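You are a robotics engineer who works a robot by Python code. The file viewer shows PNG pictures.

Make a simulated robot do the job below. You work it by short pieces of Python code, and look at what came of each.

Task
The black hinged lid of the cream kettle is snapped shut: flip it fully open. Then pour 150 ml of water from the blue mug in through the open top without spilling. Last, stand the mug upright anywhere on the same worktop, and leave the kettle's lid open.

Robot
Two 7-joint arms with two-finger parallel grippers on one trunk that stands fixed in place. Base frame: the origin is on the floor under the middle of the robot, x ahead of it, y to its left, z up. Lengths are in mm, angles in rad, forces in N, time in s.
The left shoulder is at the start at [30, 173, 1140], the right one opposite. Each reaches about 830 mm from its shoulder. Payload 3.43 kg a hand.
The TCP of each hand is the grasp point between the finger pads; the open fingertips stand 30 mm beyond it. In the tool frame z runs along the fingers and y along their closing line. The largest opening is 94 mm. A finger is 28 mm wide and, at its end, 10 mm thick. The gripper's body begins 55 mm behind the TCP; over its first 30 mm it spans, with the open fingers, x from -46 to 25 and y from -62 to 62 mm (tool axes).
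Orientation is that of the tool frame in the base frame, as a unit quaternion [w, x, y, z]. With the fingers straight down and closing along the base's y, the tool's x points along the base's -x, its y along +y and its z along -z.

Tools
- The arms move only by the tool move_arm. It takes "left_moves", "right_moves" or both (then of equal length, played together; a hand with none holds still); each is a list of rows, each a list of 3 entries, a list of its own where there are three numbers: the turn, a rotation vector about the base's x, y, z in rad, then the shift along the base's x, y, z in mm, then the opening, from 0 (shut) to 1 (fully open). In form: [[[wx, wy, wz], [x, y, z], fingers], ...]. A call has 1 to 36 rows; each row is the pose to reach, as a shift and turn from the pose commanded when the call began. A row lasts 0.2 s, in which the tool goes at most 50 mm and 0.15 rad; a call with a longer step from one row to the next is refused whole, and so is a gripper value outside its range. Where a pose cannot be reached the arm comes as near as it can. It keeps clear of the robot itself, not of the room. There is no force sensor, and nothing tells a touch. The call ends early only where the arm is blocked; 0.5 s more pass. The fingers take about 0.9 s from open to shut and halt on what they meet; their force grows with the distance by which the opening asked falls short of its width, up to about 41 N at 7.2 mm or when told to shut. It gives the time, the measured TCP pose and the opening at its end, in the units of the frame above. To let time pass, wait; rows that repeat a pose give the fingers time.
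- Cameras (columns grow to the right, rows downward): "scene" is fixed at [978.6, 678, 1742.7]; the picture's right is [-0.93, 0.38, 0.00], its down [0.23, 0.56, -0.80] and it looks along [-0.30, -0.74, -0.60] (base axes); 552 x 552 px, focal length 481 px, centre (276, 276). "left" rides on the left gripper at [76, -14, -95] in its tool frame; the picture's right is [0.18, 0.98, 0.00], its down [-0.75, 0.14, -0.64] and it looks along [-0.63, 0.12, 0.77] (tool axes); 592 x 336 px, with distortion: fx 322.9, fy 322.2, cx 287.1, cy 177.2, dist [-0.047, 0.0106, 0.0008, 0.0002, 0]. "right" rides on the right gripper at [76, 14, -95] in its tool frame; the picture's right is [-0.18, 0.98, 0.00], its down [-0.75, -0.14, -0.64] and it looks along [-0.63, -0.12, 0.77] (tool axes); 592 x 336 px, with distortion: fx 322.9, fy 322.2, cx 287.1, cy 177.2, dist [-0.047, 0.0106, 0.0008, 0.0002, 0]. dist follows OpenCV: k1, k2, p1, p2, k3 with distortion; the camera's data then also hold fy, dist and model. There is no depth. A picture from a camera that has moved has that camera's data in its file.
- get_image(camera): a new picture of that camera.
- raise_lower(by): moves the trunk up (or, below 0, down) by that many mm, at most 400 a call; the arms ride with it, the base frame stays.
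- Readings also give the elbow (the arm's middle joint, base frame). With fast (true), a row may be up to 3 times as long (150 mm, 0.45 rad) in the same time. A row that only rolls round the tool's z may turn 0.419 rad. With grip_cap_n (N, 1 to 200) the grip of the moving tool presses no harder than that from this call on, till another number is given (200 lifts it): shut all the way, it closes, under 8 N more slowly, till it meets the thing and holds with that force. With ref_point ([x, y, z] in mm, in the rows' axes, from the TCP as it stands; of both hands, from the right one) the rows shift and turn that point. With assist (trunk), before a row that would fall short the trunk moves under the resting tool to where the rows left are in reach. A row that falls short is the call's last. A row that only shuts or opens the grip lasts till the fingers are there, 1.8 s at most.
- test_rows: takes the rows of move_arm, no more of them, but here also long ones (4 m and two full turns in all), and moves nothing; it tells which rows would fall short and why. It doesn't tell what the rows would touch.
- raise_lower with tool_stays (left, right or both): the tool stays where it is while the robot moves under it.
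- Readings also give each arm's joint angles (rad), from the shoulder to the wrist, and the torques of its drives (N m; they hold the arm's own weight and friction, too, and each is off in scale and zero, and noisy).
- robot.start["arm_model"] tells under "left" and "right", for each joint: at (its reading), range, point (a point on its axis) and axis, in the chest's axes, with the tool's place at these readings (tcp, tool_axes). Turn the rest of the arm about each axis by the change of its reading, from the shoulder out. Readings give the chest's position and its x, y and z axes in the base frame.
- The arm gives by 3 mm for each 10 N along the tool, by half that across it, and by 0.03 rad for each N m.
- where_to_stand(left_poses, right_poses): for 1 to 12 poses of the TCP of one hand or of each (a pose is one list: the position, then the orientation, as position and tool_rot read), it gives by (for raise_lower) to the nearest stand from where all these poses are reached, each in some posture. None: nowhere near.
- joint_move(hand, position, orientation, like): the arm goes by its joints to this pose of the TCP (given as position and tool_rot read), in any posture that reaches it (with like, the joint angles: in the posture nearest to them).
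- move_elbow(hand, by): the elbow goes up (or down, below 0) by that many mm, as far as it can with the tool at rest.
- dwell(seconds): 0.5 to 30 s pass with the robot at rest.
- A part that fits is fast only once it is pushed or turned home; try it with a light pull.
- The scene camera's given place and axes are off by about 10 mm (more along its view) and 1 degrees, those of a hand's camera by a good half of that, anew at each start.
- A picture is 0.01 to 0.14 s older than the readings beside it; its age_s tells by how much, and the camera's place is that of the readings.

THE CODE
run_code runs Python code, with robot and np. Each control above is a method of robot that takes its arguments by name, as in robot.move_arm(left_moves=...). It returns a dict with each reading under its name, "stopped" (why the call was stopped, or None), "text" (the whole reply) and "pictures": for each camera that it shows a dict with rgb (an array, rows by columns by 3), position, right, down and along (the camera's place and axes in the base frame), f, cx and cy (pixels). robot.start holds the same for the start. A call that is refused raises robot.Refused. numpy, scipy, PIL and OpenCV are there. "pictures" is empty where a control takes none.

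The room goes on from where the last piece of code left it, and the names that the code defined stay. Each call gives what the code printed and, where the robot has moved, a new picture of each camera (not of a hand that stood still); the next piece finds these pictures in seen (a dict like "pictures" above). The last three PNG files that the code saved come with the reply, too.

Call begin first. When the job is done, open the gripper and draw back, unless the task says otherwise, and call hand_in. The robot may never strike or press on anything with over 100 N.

Request:
begin()

```text
The code runs in /workdir/runs/start0.
clock: 0.0
left_position: [390.8, 177.6, 1382.6]
left_tool_rot: [0.0, 0.0, 1.0, 0.0]
left_grip_width: 93.9
left_joint angles: [-0.36, 0.255, 0.047, 1.023, -0.363, 1.983, 0.279]
left_joint torques: [-3.41, -6.15, 2.4, -4.45, 0.13, 0.05, -0.07]
left_elbow: [139.1, 236.6, 1441.0]
right_position: [395.0, -170.0, 1397.8]
right_tool_rot: [0.002, 0.0, 1.0, 0.0]
right_grip_width: 94.2
right_joint angles: [-0.817, 0.356, -0.672, 0.902, -0.141, 2.011, 0.113]
right_joint torques: [-3.63, -5.56, 0.37, -5.1, 0.02, 0.02, -0.02]
right_elbow: [143.2, -191.9, 1444.7]
trunk travel left (down, up): [-257.0, 153.0]
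chest position: [0.0, -0.7, 1140.1]
chest axes: [[1.0, 0.0, 0.0], [0.0, 1.0, 0.0], [0.0, 0.0, 1.0]]
at 0 s; pictures: scene, right, left
```

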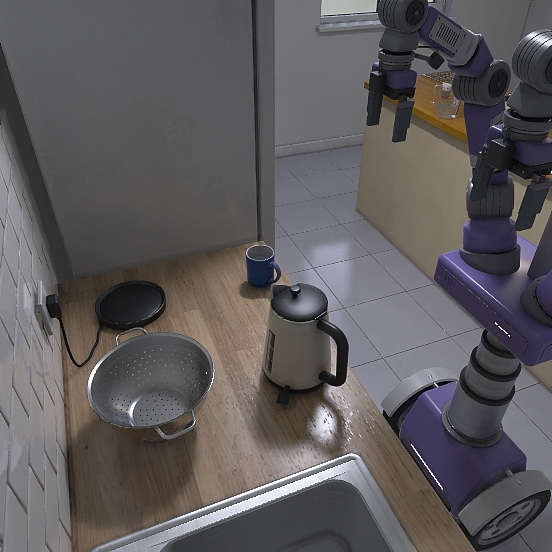

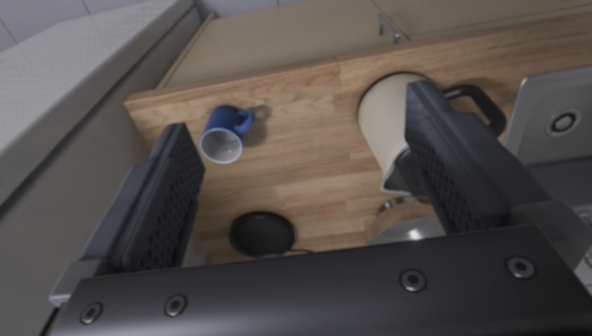

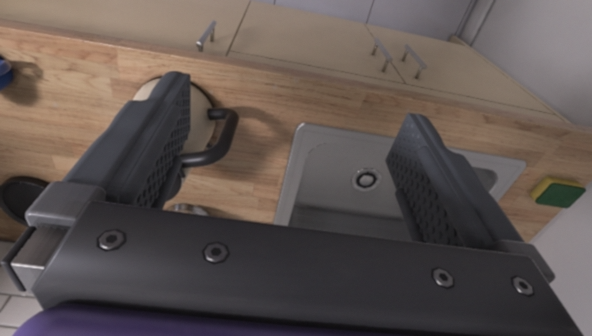

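```python
import numpy as np, cv2
from PIL import Image
s=robot.start
print(s.keys())
for k,v in s.items():
    if k not in('pictures','text'): print(k,v)
for c,p in s['pictures'].items():
    print(c,{k:v for k,v in p.items() if k!='rgb'})
im=s['pictures']['scene']['rgb']
Image.fromarray(im[220:430,200:410]).resize((1050,1050),Image.LANCZOS).save('a.png')
Image.fromarray(s['pictures']['right']['rgb']).resize((1480,840),Image.LANCZOS).save('b.png')
```

```text
dict_keys(['stopped', 'text', 'clock', 'left_position', 'left_tool_rot', 'left_grip_width', 'left_joint angles', 'left_joint torques', 'left_elbow', 'right_position', 'right_tool_rot', 'right_grip_width', 'right_joint angles', 'right_joint torques', 'right_elbow', 'trunk travel left (down, up)', 'chest position', 'chest axes', 'pictures', 'arm_model'])
stopped None
clock 0.0
left_position [390.8, 177.6, 1382.6]
left_tool_rot [0.0, 0.0, 1.0, 0.0]
left_grip_width 93.9
left_joint angles [-0.36, 0.255, 0.047, 1.023, -0.363, 1.983, 0.279]
left_joint torques [-3.41, -6.15, 2.4, -4.45, 0.13, 0.05, -0.07]
left_elbow [139.1, 236.6, 1441.0]
right_position [395.0, -170.0, 1397.8]
right_tool_rot [0.002, 0.0, 1.0, 0.0]
right_grip_width 94.2
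right_joint angles [-0.817, 0.356, -0.672, 0.902, -0.141, 2.011, 0.113]
right_joint torques [-3.63, -5.56, 0.37, -5.1, 0.02, 0.02, -0.02]
right_elbow [143.2, -191.9, 1444.7]
trunk travel left (down, up) [-257.0, 153.0]
chest position [0.0, -0.7, 1140.1]
chest axes [[1.0, 0.0, 0.0], [0.0, 1.0, 0.0], [0.0, 0.0, 1.0]]
arm_model {'left': {'at': [-0.35954, 0.25534, 0.04695, 1.02259, -0.3639, 1.982, 0.27873], 'range': [[-2.25147, 2.25147], [-1.46608, 2.05949], [-2.56563, 2.56563], [0.03491, 2.56563], [-2.86234, 2.86234], [-2.00713, 2.00713], [-3.00197, 3.00197]], 'point': [[30.0, 119.2, -148.5], [30.0, 173.4, 0.0], [52.9, 197.5, 90.9], [137.7, 237.6, 299.1], [212.4, 229.4, 367.6], [390.7, 178.4, 448.5], [390.7, 178.4, 378.5]], 'axis': [[0.0, 0.3429, 0.9394], [0.3518, 0.8793, -0.321], [-0.2364, -0.2483, -0.9394], [0.3939, 0.8593, -0.3263], [-0.8813, 0.2522, -0.3997], [0.2752, 0.9614, 0.0], [0.0, 0.0, 1.0]], 'slides': [False, False, False, False, False, False, False], 'tcp': [390.7, 178.4, 243.5], 'tool_axes': [[-1.0, 0.0001, 0.0], [0.0001, 1.0, 0.0], [0.0, 0.0, -1.0]]}, 'right': {'at': [-0.81734, 0.35587, -0.67143, 0.90268, -0.1405, 2.00992, 0.11345], 'range': [[-2.25147, 2.25147], [-1.46608, 2.05949], [-2.56563, 2.56563], [0.03491, 2.56563], [-2.86234, 2.86234], [-2.00713, 2.00713], [-3.00197, 3.00197]], 'point': [[30.0, -119.2, -148.5], [30.0, -173.4, 0.0], [53.1, -181.4, 93.6], [140.8, -193.1, 304.2], [211.9, -189.9, 376.7], [393.7, -169.1, 463.3], [393.9, -169.1, 393.3]], 'axis': [[0.0, 0.3429, -0.9394], [-0.7293, 0.6427, 0.2346], [0.2384, -0.0827, 0.9677], [-0.1721, 0.977, 0.1259], [0.898, 0.103, 0.4278], [-0.1136, 0.9935, -0.0008], [0.003, -0.0004, -1.0]], 'slides': [False, False, False, False, False, False, False], 'tcp': [394.3, -169.2, 258.3], 'tool_axes': [[-1.0, -0.0004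, -0.003], [-0.0004, 1.0, -0.0004], [0.003, -0.0004, -1.0]]}}
scene {'position': array([ 978.6,  678. , 1742.7]), 'right': array([-0.9255,  0.3789,  0.    ]), 'down': array([ 0.2274,  0.5554, -0.7999]), 'along': array([-0.3031, -0.7403, -0.6001]), 'f': 481.3, 'cx': 276.0, 'cy': 276.0, 'age_s': 0.044}
right {'position': array([ 317.8, -155.8, 1492.8]), 'right': array([ 1.821e-01,  9.833e-01, -9.000e-04]), 'down': array([ 0.7512, -0.1386,  0.6454]), 'along': array([ 0.6345, -0.1182, -0.7638]), 'f': 322.9, 'cx': 287.1, 'cy': 177.2, 'fy': 322.2, 'dist': array([-0.047 ,  0.0106,  0.0008,  0.0002,  0.    ]), 'model': 'radial', 'age_s': 0.052}
left {'position': array([ 313.6,  163.6, 1478.1]), 'right': array([-1.842e-01,  9.829e-01, -1.000e-04]), 'down': array([0.7538, 0.1414, 0.6418]), 'along': array([ 0.6309,  0.1181, -0.7669]), 'f': 322.9, 'cx': 287.1, 'cy': 177.2, 'fy': 322.2, 'dist': array([-0.047 ,  0.0106,  0.0008,  0.0002,  0.    ]), 'model': 'radial', 'age_s': 0.031}
at 0 s; pictures: a.png, b.png
```

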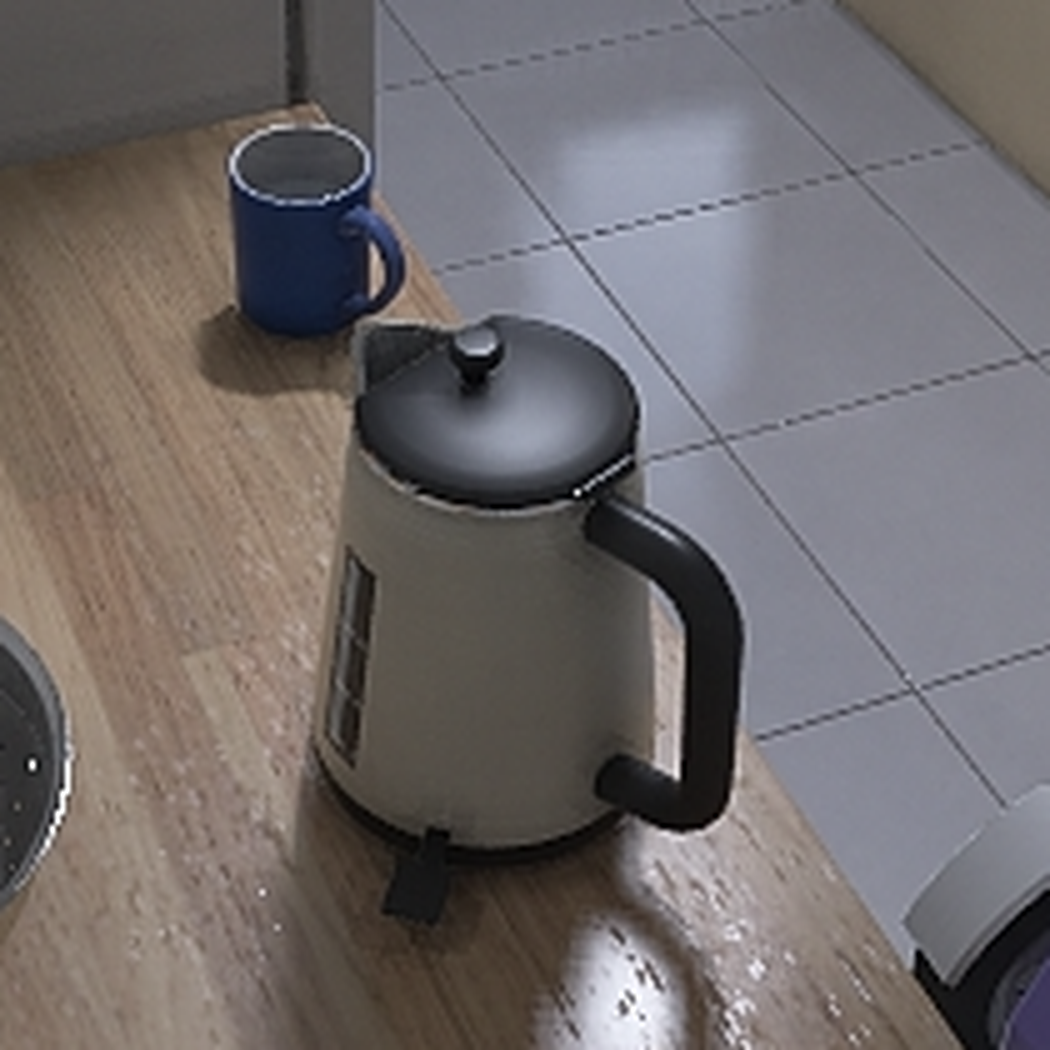

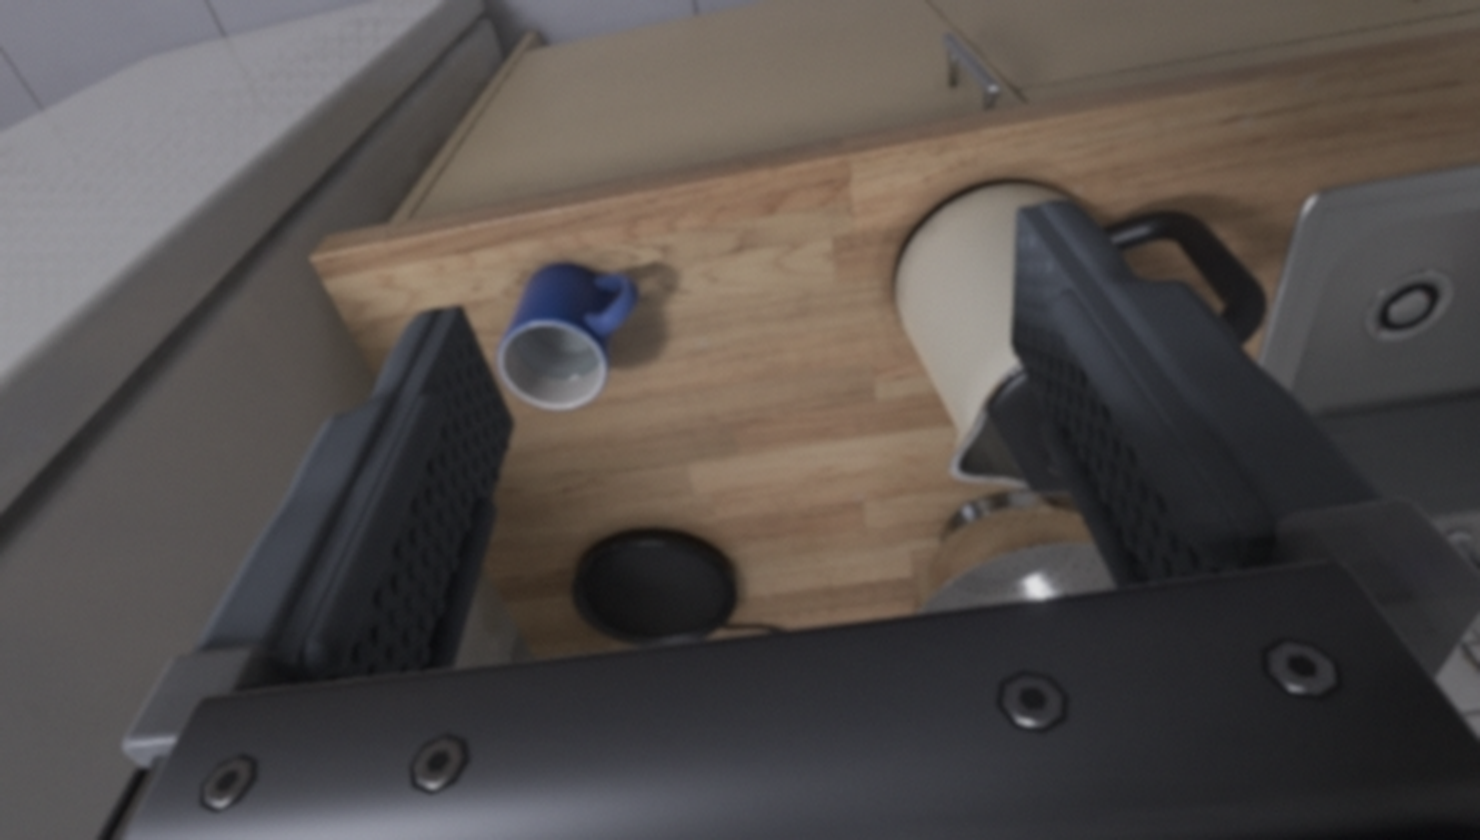

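```python
from scipy.spatial.transform import Rotation as R
from scipy.optimize import least_squares
np.set_printoptions(precision=3,suppress=True,linewidth=160)
def Kd(p):
    K=np.array([[p['f'],0,p['cx']],[0,p.get('fy',p['f']),p['cy']],[0,0,1.]])
    return K,np.array(p.get('dist',np.zeros(5)),float)
def ray(p,u,v):
    K,d=Kd(p)
    x,y=cv2.undistortPoints(np.array([[[u,v]]],float),K,d)[0,0]
    r=x*np.array(p['right'])+y*np.array(p['down'])+np.array(p['along'])
    return np.array(p['position']),r/np.linalg.norm(r)
def proj(p,P):
    P=np.atleast_2d(P).astype(float)-p['position']
    K,d=Kd(p)
    c=np.stack([P@p['right'],P@p['down'],P@p['along']],1)
    return cv2.projectPoints(c,np.zeros(3),np.zeros(3),K,d)[0][:,0]
def tri(obs):
    A=np.zeros((3,3));b=np.zeros(3)
    rs=[ray(*o) for o in obs]
    for o,r in rs:
        M=np.eye(3)-np.outer(r,r);A+=M;b+=M@o
    X=np.linalg.solve(A,b)
    return X,[round(float(np.linalg.norm(np.cross(X-o,r))),1) for o,r in rs]
def onz(p,u,v,z):
    o,r=ray(p,u,v);return o+r*(z-o[2])/r[2]
P0=s['pictures']
sc,rc,lc=P0['scene'],P0['right'],P0['left']
print('mug rim',tri([(sc,260,252.7),(rc,221.5,145.5)]))
print('spout',tri([(sc,272,285),(rc,382,190)]))
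print('corner',tri([(sc,263,240.5),(rc,125,103)]))
print('base',tri([(sc,130,302),(rc,262,234)]))
print('sink corner',tri([(sc,357,454),(rc,523,78),(lc,301,124)]))
```

```text
mug rim (array([ 614.629, -328.104, 1020.503]), [2.1, 2.1])
spout (array([ 682.592,  -70.234, 1116.248]), [1.3, 1.3])
corner (array([ 538.633, -510.609,  933.963]), [3.8, 3.8])
base (array([ 964.151, -345.824,  939.675]), [4.3, 4.3])
sink corner (array([634.641, 245.533, 915.717]), [2.6, 5.4, 6.3])
at 0 s; pictures: none, as the robot has not moved
```

```python
def Q(q): return R.from_quat([q[1],q[2],q[3],q[0]])
def toq(r):
    q=r.as_quat();return [float(q[3]),float(q[0]),float(q[1]),float(q[2])]
st=dict(s)
cmd={h:[np.array(s[h+'_position'],float),Q(s[h+'_tool_rot']),1.0] for h in('left','right')}
def upd(r):
    for k,v in r.items():
        if k not in('pictures',): st[k]=v
    return r
def pose(h): return np.array(st[h+'_position'],float),Q(st[h+'_tool_rot'])
def sync(h):
    cmd[h][0],cmd[h][1]=pose(h)
def show(h):
    p,r=pose(h)
    print(h,'t',st['clock'],'p',p,'err',p-cmd[h][0],'rerr',(r*cmd[h][1].inv()).as_rotvec(),'w',st[h+'_grip_width'],'q',st[h+'_joint angles'],'elb',st[h+'_elbow'],'tq',st[h+'_joint torques'],'chest',st['chest position'],'stop',st['stopped'])
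def mkrows(h,path):
    p0,r0,_=cmd[h]
    return [[(r*r0.inv()).as_rotvec().tolist(),(np.array(p)-p0).tolist(),float(g)] for p,r,g in path]
def line(h,p=None,r=None,g=None,step=35,astep=0.11,n=None,frm=None,smooth=False):
    p0,r0,g0=frm or cmd[h]
    p=p0 if p is None else np.array(p,float); r=r0 if r is None else r; g=g0 if g is None else g
    w=(r*r0.inv()).as_rotvec()
    if n is None: n=max(1,int(np.ceil(max(np.linalg.norm(p-p0)/step,np.linalg.norm(w)/astep)*(1.5 if smooth else 1))))
    ts=np.arange(1,n+1)/n
    if smooth: ts=ts*ts*(3-2*ts)
    return [(p0+(p-p0)*t,R.from_rotvec(w*t)*r0,g) for t in ts]
def run(h,path,quiet=False,**kw):
    for i in range(0,len(path),36):
        seg=path[i:i+36]
        res=upd(robot.move_arm(**{h+'_moves':mkrows(h,seg)},**kw))
        cmd[h]=[np.array(seg[-1][0],float),seg[-1][1],seg[-1][2]]
        if res['stopped']:
            print('STOPPED',res['text']);show(h);sync(h);return res
    if not quiet: show(h)
    return res
def go(h,p=None,r=None,g=None,step=35,astep=0.11,n=None,smooth=False,**kw):
    return run(h,line(h,p,r,g,step,astep,n,smooth=smooth),**kw)
def test(h,path):
    if len(path)>36:
        idx=np.unique(np.linspace(0,len(path)-1,36).round().astype(int));path=[path[i] for i in idx]
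    t=robot.test_rows(**{h+'_moves':mkrows(h,path)});print(t['text']);return t
def pic(c):
    return robot.get_image(camera=c)['pictures'][c]
def crop(p,box,sc,name,grid=None,gain=1.0):
    x0,y0,x1,y1=box
    a=np.clip(p['rgb'][y0:y1,x0:x1].astype(float)*gain,0,255).astype(np.uint8)
    im=cv2.resize(a,None,fx=sc,fy=sc,interpolation=cv2.INTER_CUBIC)
    if name: Image.fromarray(im).save(name)
    return im
DOWN=Q([0,0,1,0])
r=upd(robot.raise_lower(by=100));print(r['text'])
sync('left');sync('right')
test('left',line('left',[540,-10,1300],DOWN))
test('right',line('right',[500,-300,1250],DOWN))
```

```text
clock: 1.7
left_position: [391.3, 180.1, 1482.7]
left_tool_rot: [0.0, 0.0, 1.0, 0.0]
left_grip_width: 93.9
left_joint angles: [-0.354, 0.257, 0.056, 1.021, -0.367, 1.983, 0.281]
left_joint torques: [-3.73, -5.96, 2.3, -4.57, 0.07, 0.16, -0.14]
left_elbow: [138.2, 239.6, 1538.9]
right_position: [393.7, -168.7, 1498.6]
right_tool_rot: [0.002, 0.0, 1.0, 0.0]
right_grip_width: 94.2
right_joint angles: [-0.817, 0.356, -0.672, 0.902, -0.14, 2.011, 0.113]
right_joint torques: [-3.17, -5.27, 0.2, -5.34, 0.12, 0.08, -0.05]
right_elbow: [142.3, -196.6, 1542.8]
trunk travel left (down, up): [-357.0, 53.0]
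chest position: [-0.4, 0.7, 1240.5]
chest axes: [[1.0, 0.0, -0.0002], [0.0, 1.0, -0.0001], [0.0002, 0.0001, 1.0]]
every row is in reach
every row is in reach
at 2 s; pictures: scene, right, left
```

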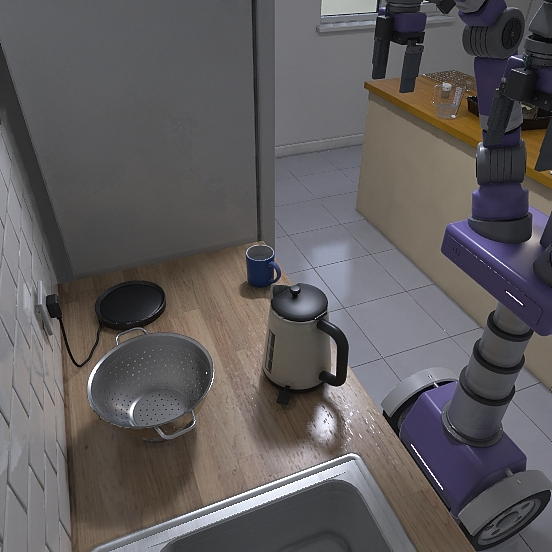

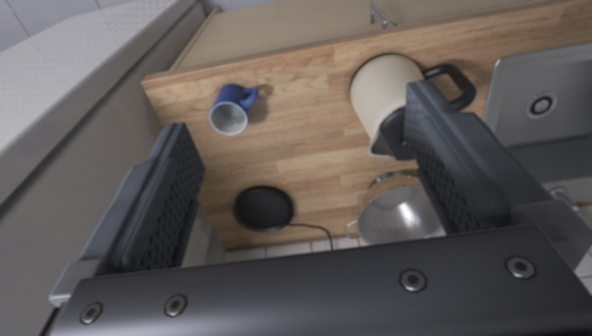

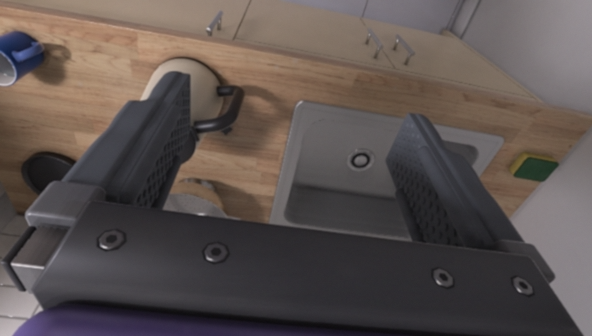

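```python
go('right',[530,-310,1230],DOWN)
go('left',[580,-5,1280],DOWN)
L1=pic('left');R1=pic('right');S1=pic('scene')
crop(L1,(140,0,440,240),4,'a.png');crop(R1,(140,0,440,240),4,'b.png');
```

```text
right t 4.3 p [ 527.7 -310.8 1231.6] err [-2.3 -0.8  1.6] rerr [0.    0.    0.004] w 94.2 q [-0.237, 0.637, -0.637, 1.19, 0.026, 1.314, -0.288] elb [244.9, -228.6, 1477.6] tq [-5.74, -12.68, -0.82, -5.85, -0.06, -0.1, 0.02] chest [-0.8, 0.2, 1239.4] stop None
left t 7.4 p [ 574.3   -6.3 1281.5] err [-5.7 -1.3  1.5] rerr [-0.002  0.     0.   ] w 93.9 q [-0.424, 1.216, 0.122, 0.166, -0.45, 1.897, 0.36] elb [314.9, 75.0, 1358.7] tq [-5.69, -13.6, 0.22, -4.44, 0.28, 0.14, -0.06] chest [-0.0, 0.3, 1241.6] stop None
at 7 s; pictures: scene, right, left, a.png, b.png
```

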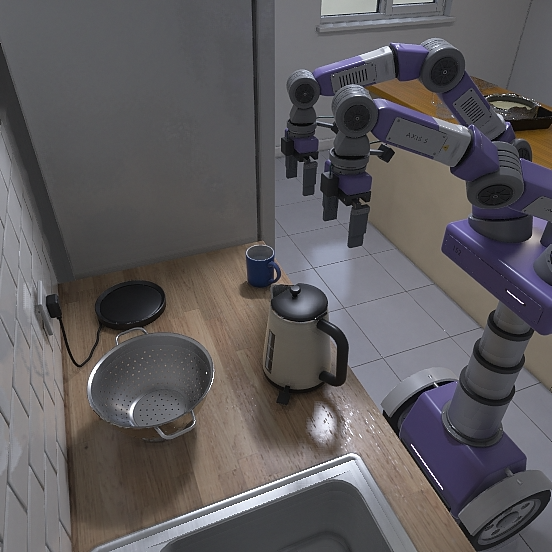

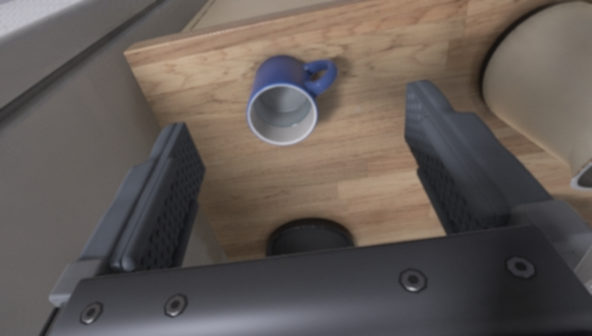

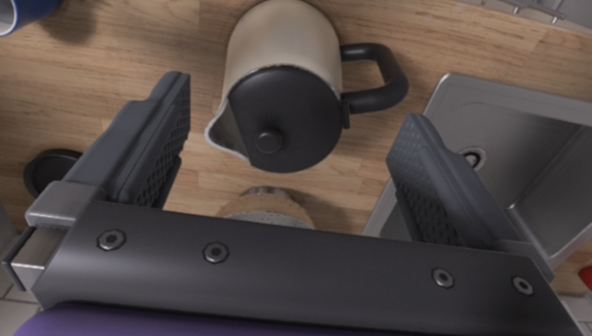

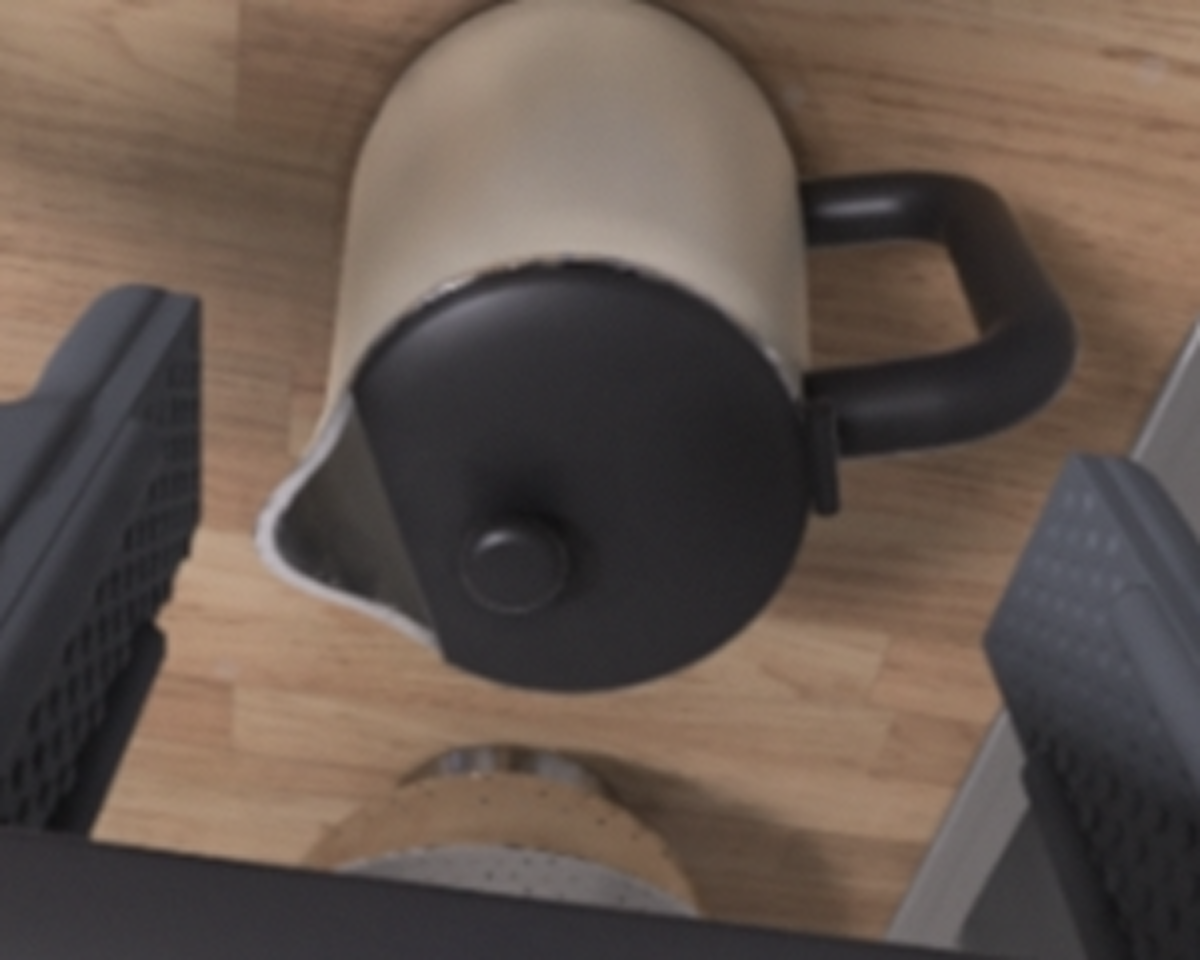

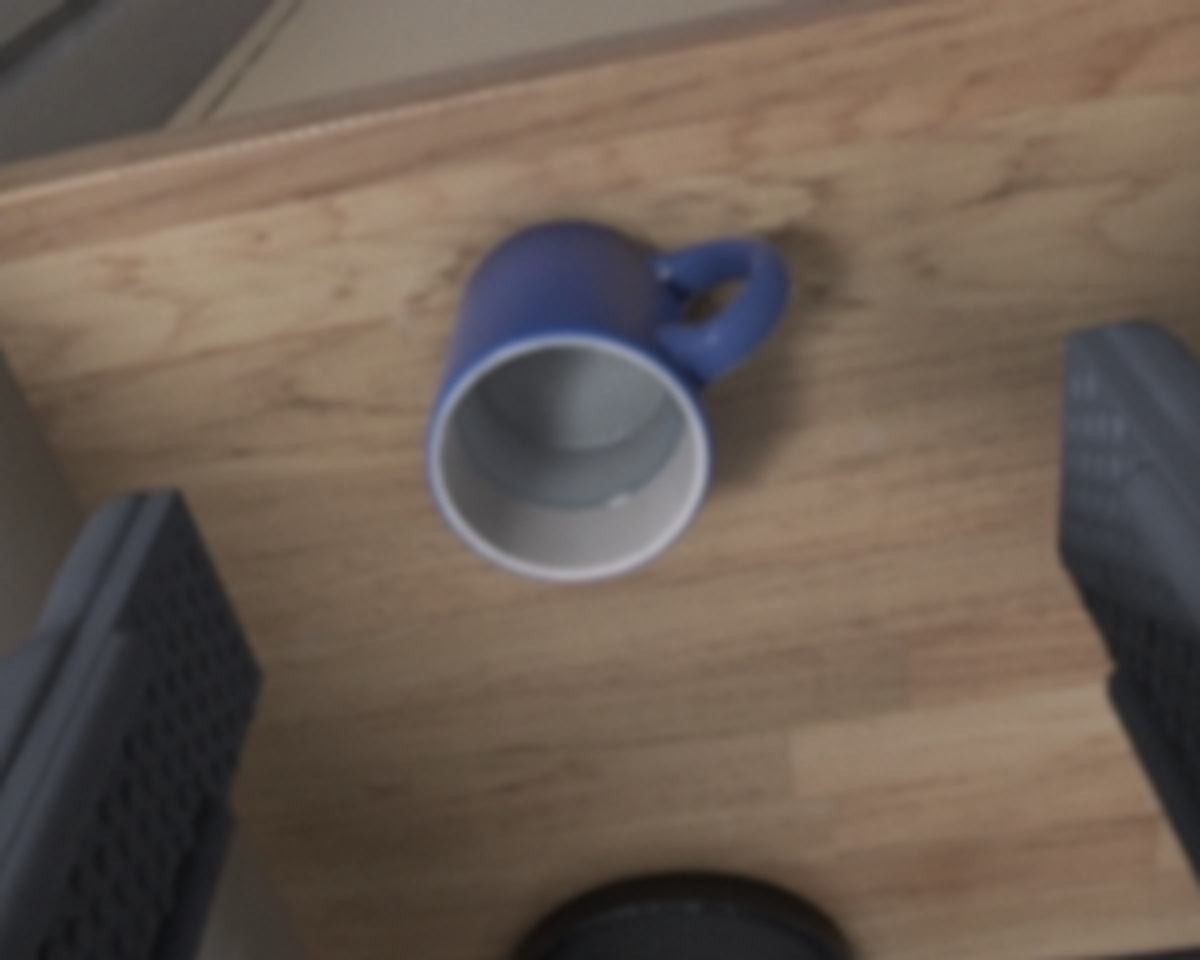

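```python
def ori(yaw=0,pitch=0,side=0,roll=0):
    d=np.radians
    return R.from_rotvec([0,0,d(yaw)])*R.from_rotvec([d(side),0,0])*R.from_rotvec([0,-d(pitch),0])*DOWN*R.from_rotvec([0,0,d(roll)])
V={'left':[],'right':[]}
def snap(h):
    res=robot.get_image(camera=h);p=res['pictures'][h]
    if h+'_position' in res: upd(res)
    p['tp'],p['tr']=pose(h);V[h].append(p);return p
snap('left');snap('right')
views=[([560,-320,1130],ori(0,0)),([610,-325,1100],ori(0,-12)),([590,-270,1130],ori(-35,0)),([580,-350,1140],ori(35,0)),([540,-250,1180],ori(-20,5,-10)),([560,-300,1180],ori(60,0,0)),([520,-320,1130],ori(0,12,0))]
for p,r in views:
    t=robot.test_rows(right_moves=mkrows('right',line('right',p,r)))
    print(t['text'])
    if 'every row' in t['text']:
        go('right',p,r);snap('right')
ims=[p['rgb'] for p in V['right']]
while len(ims)%2: ims.append(ims[0]*0)
Image.fromarray(np.vstack([np.hstack(ims[i:i+2]) for i in range(0,len(ims),2)])).save('a.png')
```

```text
every row is in reach
right t 8.6 p [ 557.4 -319.6 1130.1] err [-2.6  0.4  0.1] rerr [0.    0.    0.002] w 94.2 q [-0.113, 0.827, -0.593, 1.173, 0.099, 1.133, -0.33] elb [287.9, -230.7, 1429.0] tq [-6.5, -14.98, -1.17, -5.64, -0.02, -0.1, -0.01] chest [-0.3, 0.2, 1241.4] stop None
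right hand would fall short: row 2 (row 2: the arm is stretched; short by 13.0 mm and 0.052 rad; no clear posture reaches the last pose from here; it does with the tool turned by [0.0, -0.524, 0.0] rad about the base axes; with assist the robot looks for a place from which the rows are in reach)
every row is in reach
right t 10.3 p [ 590.6 -270.  1129.4] err [ 0.6  0.  -0.6] rerr [ 0.001  0.004 -0.003] w 94.2 q [-0.218, 0.974, -0.726, 1.007, 0.255, 1.229, 0.318] elb [312.1, -192.8, 1400.8] tq [-5.95, -15.46, -1.84, -5.81, 0.07, 0.05, -0.06] chest [0.2, 0.3, 1241.2] stop None
every row is in reach
right t 13.1 p [ 581.2 -350.3 1139.1] err [ 1.2 -0.3 -0.9] rerr [0.001 0.003 0.003] w 94.2 q [0.04, 0.904, -0.457, 0.897, 0.021, 1.283, -0.93] elb [300.1, -257.6, 1396.1] tq [-6.54, -16.67, -0.34, -6.24, 0.01, -0.03, -0.01] chest [0.2, -0.1, 1241.2] stop None
every row is in reach
right t 15.4 p [ 541.3 -250.3 1181.4] err [ 1.3 -0.3  1.4] rerr [-0.001  0.002  0.   ] w 94.2 q [-0.517, 0.794, -0.848, 1.353, 0.031, 1.094, 0.201] elb [256.7, -151.6, 1471.7] tq [-5.3, -11.65, -1.73, -6.21, -0.11, 0.04, -0.05] chest [0.2, -0.0, 1241.3] stop None
every row is in reach
right t 18.5 p [ 560.2 -301.3 1180.2] err [ 0.2 -1.3  0.2] rerr [-0.002 -0.004  0.002] w 94.2 q [-0.075, 0.742, -0.393, 1.117, -0.086, 1.244, -1.236] elb [272.0, -241.9, 1443.9] tq [-5.83, -14.13, 0.12, -6.24, 0.04, 0.1, 0.02] chest [0.2, 0.2, 1241.3] stop None
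every row is in reach
right t 20.8 p [ 521.  -320.6 1129.9] err [ 1.  -0.6 -0.1] rerr [-0.003 -0.003 -0.006] w 94.2 q [-0.227, 0.599, -0.656, 1.62, 0.126, 0.714, -0.4] elb [235.5, -237.4, 1482.6] tq [-5.39, -11.95, -0.56, -5.63, 0.09, -0.26, -0.01] chest [0.3, 0.1, 1241.4] stop None
at 21 s; pictures: scene, right, a.png
```

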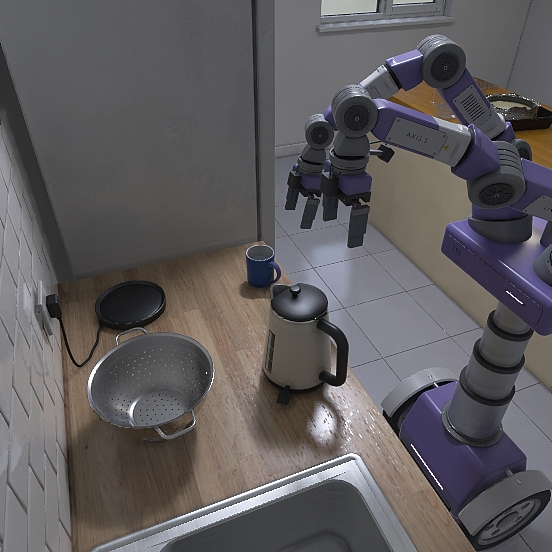

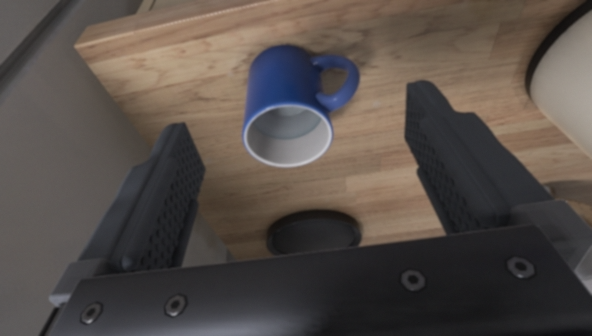

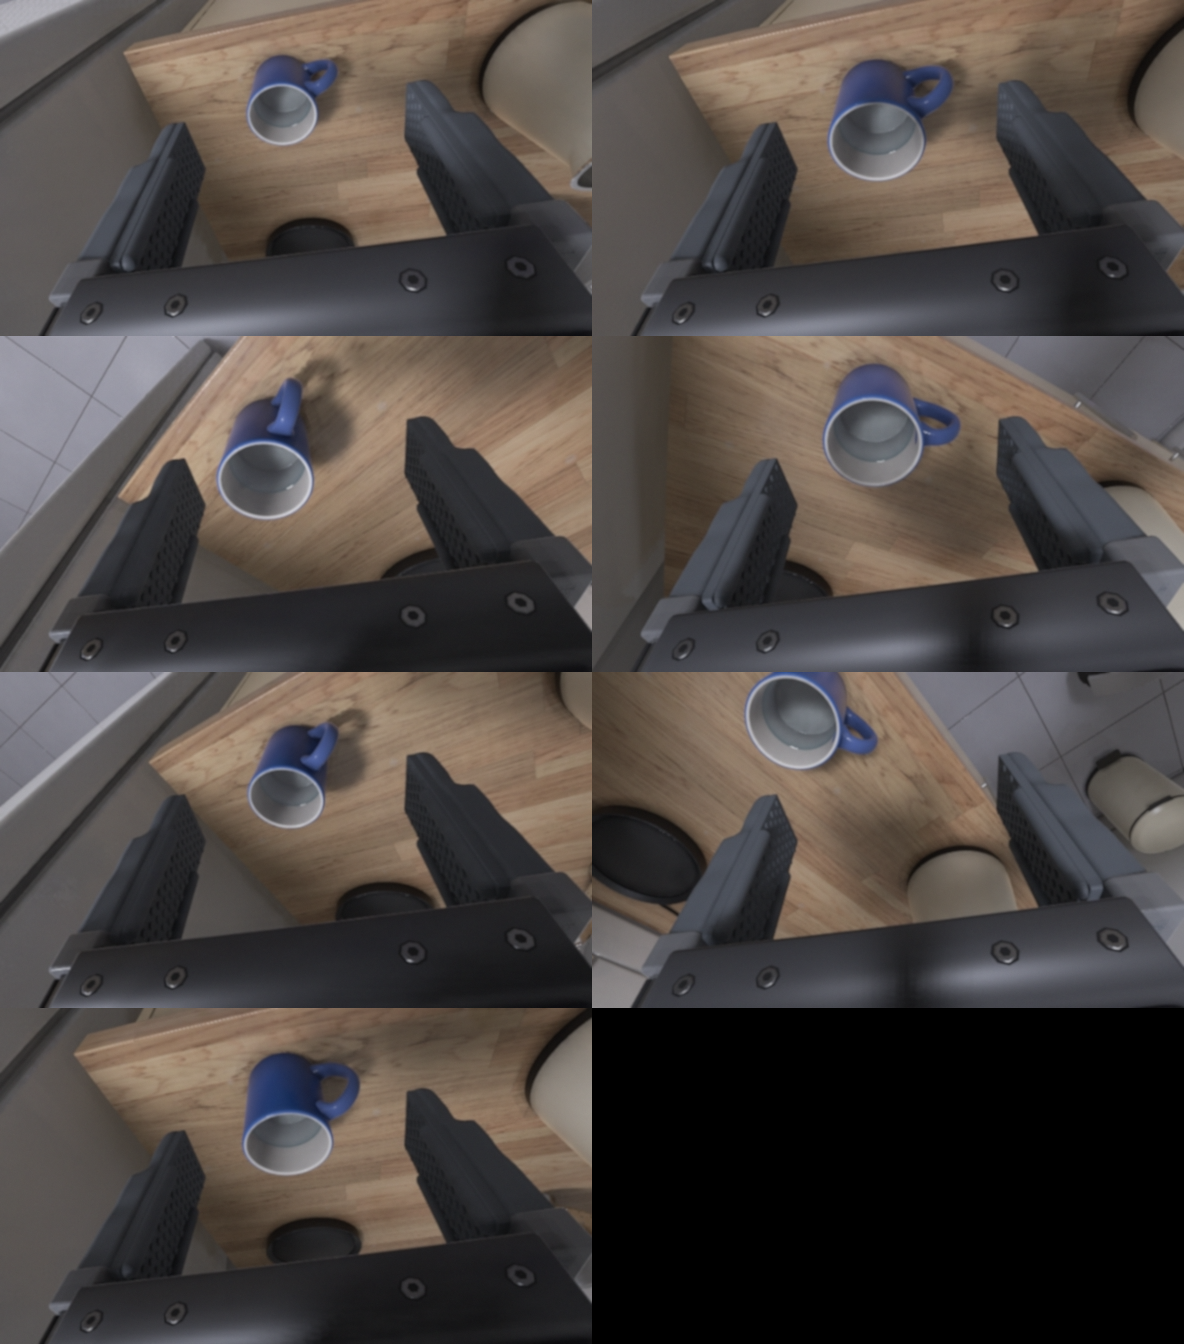

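```python
views=[([570,0,1230],ori(0,5)),([600,60,1230],ori(-45,5)),([640,90,1230],ori(-80,5,0)),([560,120,1260],ori(-45,15,0)),([560,-30,1240],ori(25,10,0)),([500,0,1220],ori(0,25,0)),([520,100,1300],ori(-10,0,0))]
for p,r in views:
    t=robot.test_rows(left_moves=mkrows('left',line('left',p,r)))
    print(t['text'])
    if 'every row' in t['text']:
        go('left',p,r);snap('left')
def sheet(ps,name='a.png'):
    ims=[p['rgb'] for p in ps]
    while len(ims)%2: ims.append(ims[0]*0)
    Image.fromarray(np.vstack([np.hstack(ims[i:i+2]) for i in range(0,len(ims),2)])).save(name)
sheet(V['left'])
```

```text
every row is in reach
left t 22.0 p [ 568.5   -2.9 1232.3] err [-1.5 -2.9  2.3] rerr [0.004 0.003 0.   ] w 93.9 q [-0.363, 0.906, 0.129, 0.949, -0.464, 1.389, 0.541] elb [287.8, 139.3, 1434.8] tq [-5.79, -12.39, 3.01, -5.56, 0.16, 0.07, -0.17] chest [0.4, -0.2, 1241.2] stop None
every row is in reach
left t 24.0 p [ 597.5   59.4 1230.1] err [-2.5 -0.6  0.1] rerr [-0.001  0.003 -0.004] w 93.9 q [-0.178, 0.942, 0.274, 0.817, -0.515, 1.463, -0.379] elb [303.8, 170.2, 1409.5] tq [-6.03, -12.91, 3.5, -4.96, 0.08, 0.01, -0.11] chest [0.7, 0.2, 1241.2] stop None
left hand would fall short: row 5, 6 (row 5: the arm is stretched; short by 10.0 mm and 0.105 rad; no clear posture reaches the last pose from here; it does with the tool turned by [0.087, -0.506, 0.052] rad about the base axes; with assist the robot looks for a place from which the rows are in reach)
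every row is in reach
left t 25.1 p [ 557.8  116.  1261.3] err [-2.2 -4.   1.3] rerr [-0.001 -0.003 -0.001] w 93.9 q [0.021, 0.593, 0.337, 1.292, -0.422, 1.169, -0.426] elb [236.0, 252.4, 1477.3] tq [-5.43, -10.95, 4.01, -5.5, 0.17, -0.18, -0.07] chest [0.8, -0.4, 1241.2] stop None
every row is in reach
left t 27.9 p [ 557.3  -34.  1241.5] err [-2.7 -4.   1.5] rerr [ 0.    -0.002  0.003] w 93.9 q [-0.517, 0.895, -0.009, 0.995, -0.452, 1.344, 1.049] elb [269.4, 108.8, 1449.4] tq [-4.66, -11.95, 2.24, -5.85, -0.13, -0.21, -0.15] chest [0.4, -0.1, 1241.2] stop None
every row is in reach
left t 29.4 p [ 498.3   -2.3 1221.1] err [-1.7 -2.3  1.1] rerr [-0.002 -0.005 -0.002] w 93.9 q [-0.517, 0.522, 0.01, 1.756, -0.764, 0.778, 0.979] elb [195.4, 173.7, 1515.3] tq [-3.87, -8.95, 3.05, -5.95, -0.14, -0.2, -0.14] chest [-0.2, 0.4, 1239.7] stop None
every row is in reach
left t 30.9 p [ 520.9   97.8 1300.4] err [ 0.9 -2.2  0.4] rerr [-0.006  0.005 -0.004] w 93.9 q [-0.239, 0.625, 0.141, 1.122, -0.403, 1.536, 0.225] elb [240.5, 204.8, 1482.1] tq [-5.34, -10.28, 2.88, -4.85, 0.03, -0.06, -0.07] chest [0.2, 0.2, 1239.7] stop None
at 31 s; pictures: scene, left, a.png
```

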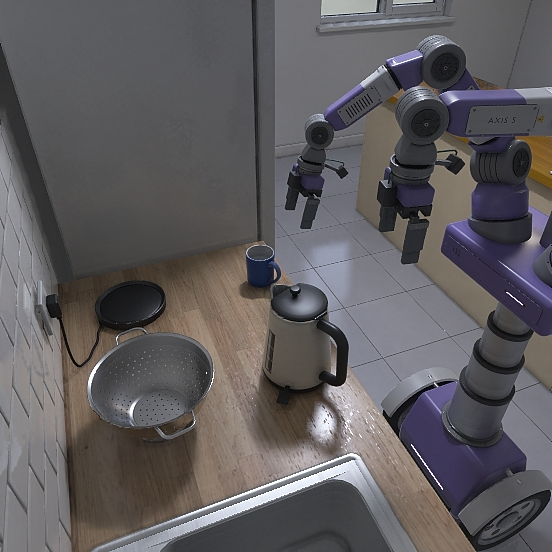

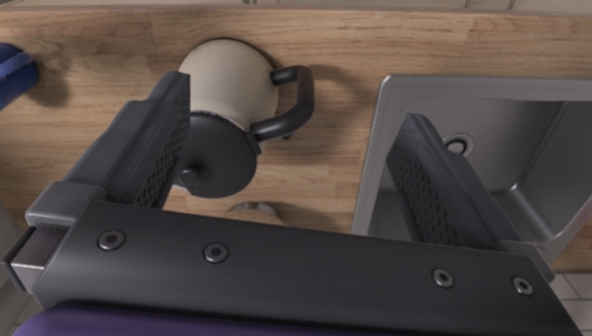

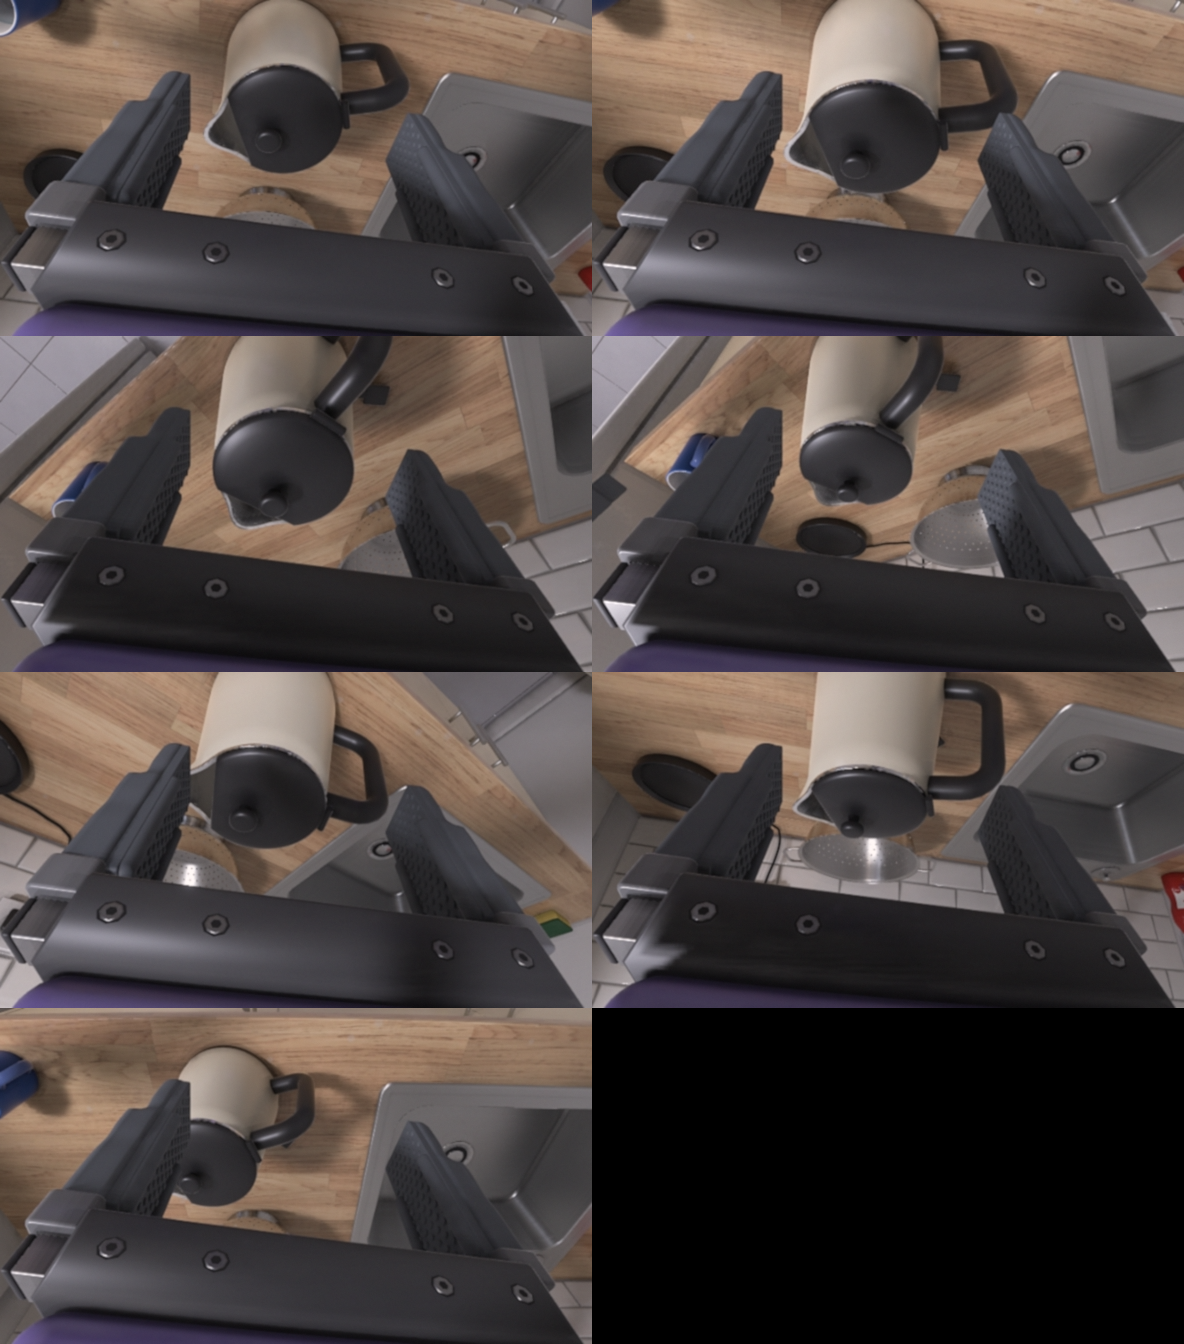

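```python
import time
for h in('left','right'):
    p=s['pictures'][h];p['tp']=np.array(s[h+'_position']);p['tr']=Q(s[h+'_tool_rot'])
ALL=[('left',p) for p in V['left']]+[('right',p) for p in V['right']]+[('left',P0['left']),('right',P0['right']),('scene',P0['scene'])]
CAL={c:np.zeros(6) for c in('left','right','scene')}
def cor(c,p,x=None,e=None):
    x=CAL[c] if x is None else x
    M=np.stack([p['right'],p['down'],p['along']],1)
    U,_,Vt=np.linalg.svd(M);M=U@Vt
    q=dict(p);pos=p['position']+M@x[:3];M=M@R.from_rotvec(x[3:]).as_matrix()
    if e is not None:
        pos=pos+e[:3];M=R.from_rotvec(e[3:]).as_matrix()@M
    q['position']=pos;q['right'],q['down'],q['along']=M.T
    return q
def proj(p,P):
    P=np.atleast_2d(P).astype(float)-p['position']
    z=P@p['along'];x=P@p['right']/z;y=P@p['down']/z
    d=p.get('dist',np.zeros(5));r2=x*x+y*y
    k=1+d[0]*r2+d[1]*r2*r2
    xd=x*k+2*d[2]*x*y+d[3]*(r2+2*x*x);yd=y*k+d[2]*(r2+2*y*y)+2*d[3]*x*y
    return np.stack([p['f']*xd+p['cx'],p.get('fy',p['f'])*yd+p['cy']],1)
gx,gy=np.meshgrid(np.arange(530,1100,1.0),np.arange(-520,300,1.0),indexing='ij')
def ortho(p,z):
    G=np.stack([gx.ravel(),gy.ravel(),np.full(gx.size,z)],1)
    uv=proj(p,G).astype(np.float32)
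    uv[(G-p['position'])@p['along']<50]=-100
    im=cv2.remap(p['rgb'],uv[:,0].reshape(gx.shape),uv[:,1].reshape(gx.shape),cv2.INTER_CUBIC)
    f=cv2.GaussianBlur(im.astype(np.float32),(0,0),1.5)+1
    m=((f[...,0]/f[...,2]>1.38)&(f[...,0]/f[...,1]>1.16)&(f[...,0]>50)).astype(np.uint8)
    m=cv2.morphologyEx(m,cv2.MORPH_CLOSE,np.ones((5,5)));m=cv2.erode(m,np.ones((7,7)))
    g=np.log(im.astype(np.float32).mean(2)+5)
    hp=cv2.GaussianBlur(g,(0,0),1.5)-cv2.GaussianBlur(g*m,(0,0),6)/(cv2.GaussianBlur(m.astype(np.float32),(0,0),6)+1e-3)
    return im,m,(hp*m).astype(np.float32)
ZT=925.
O=[ortho(cor(c,p),ZT) for c,p in ALL]
Image.fromarray(np.vstack([np.hstack([O[i][0],np.repeat(np.clip(128+O[i][2]*1000,0,255).astype(np.uint8)[...,None],3,2)]) for i in (0,7,16)])).save('a.png')
```

```text
at 31 s; pictures: a.png
```

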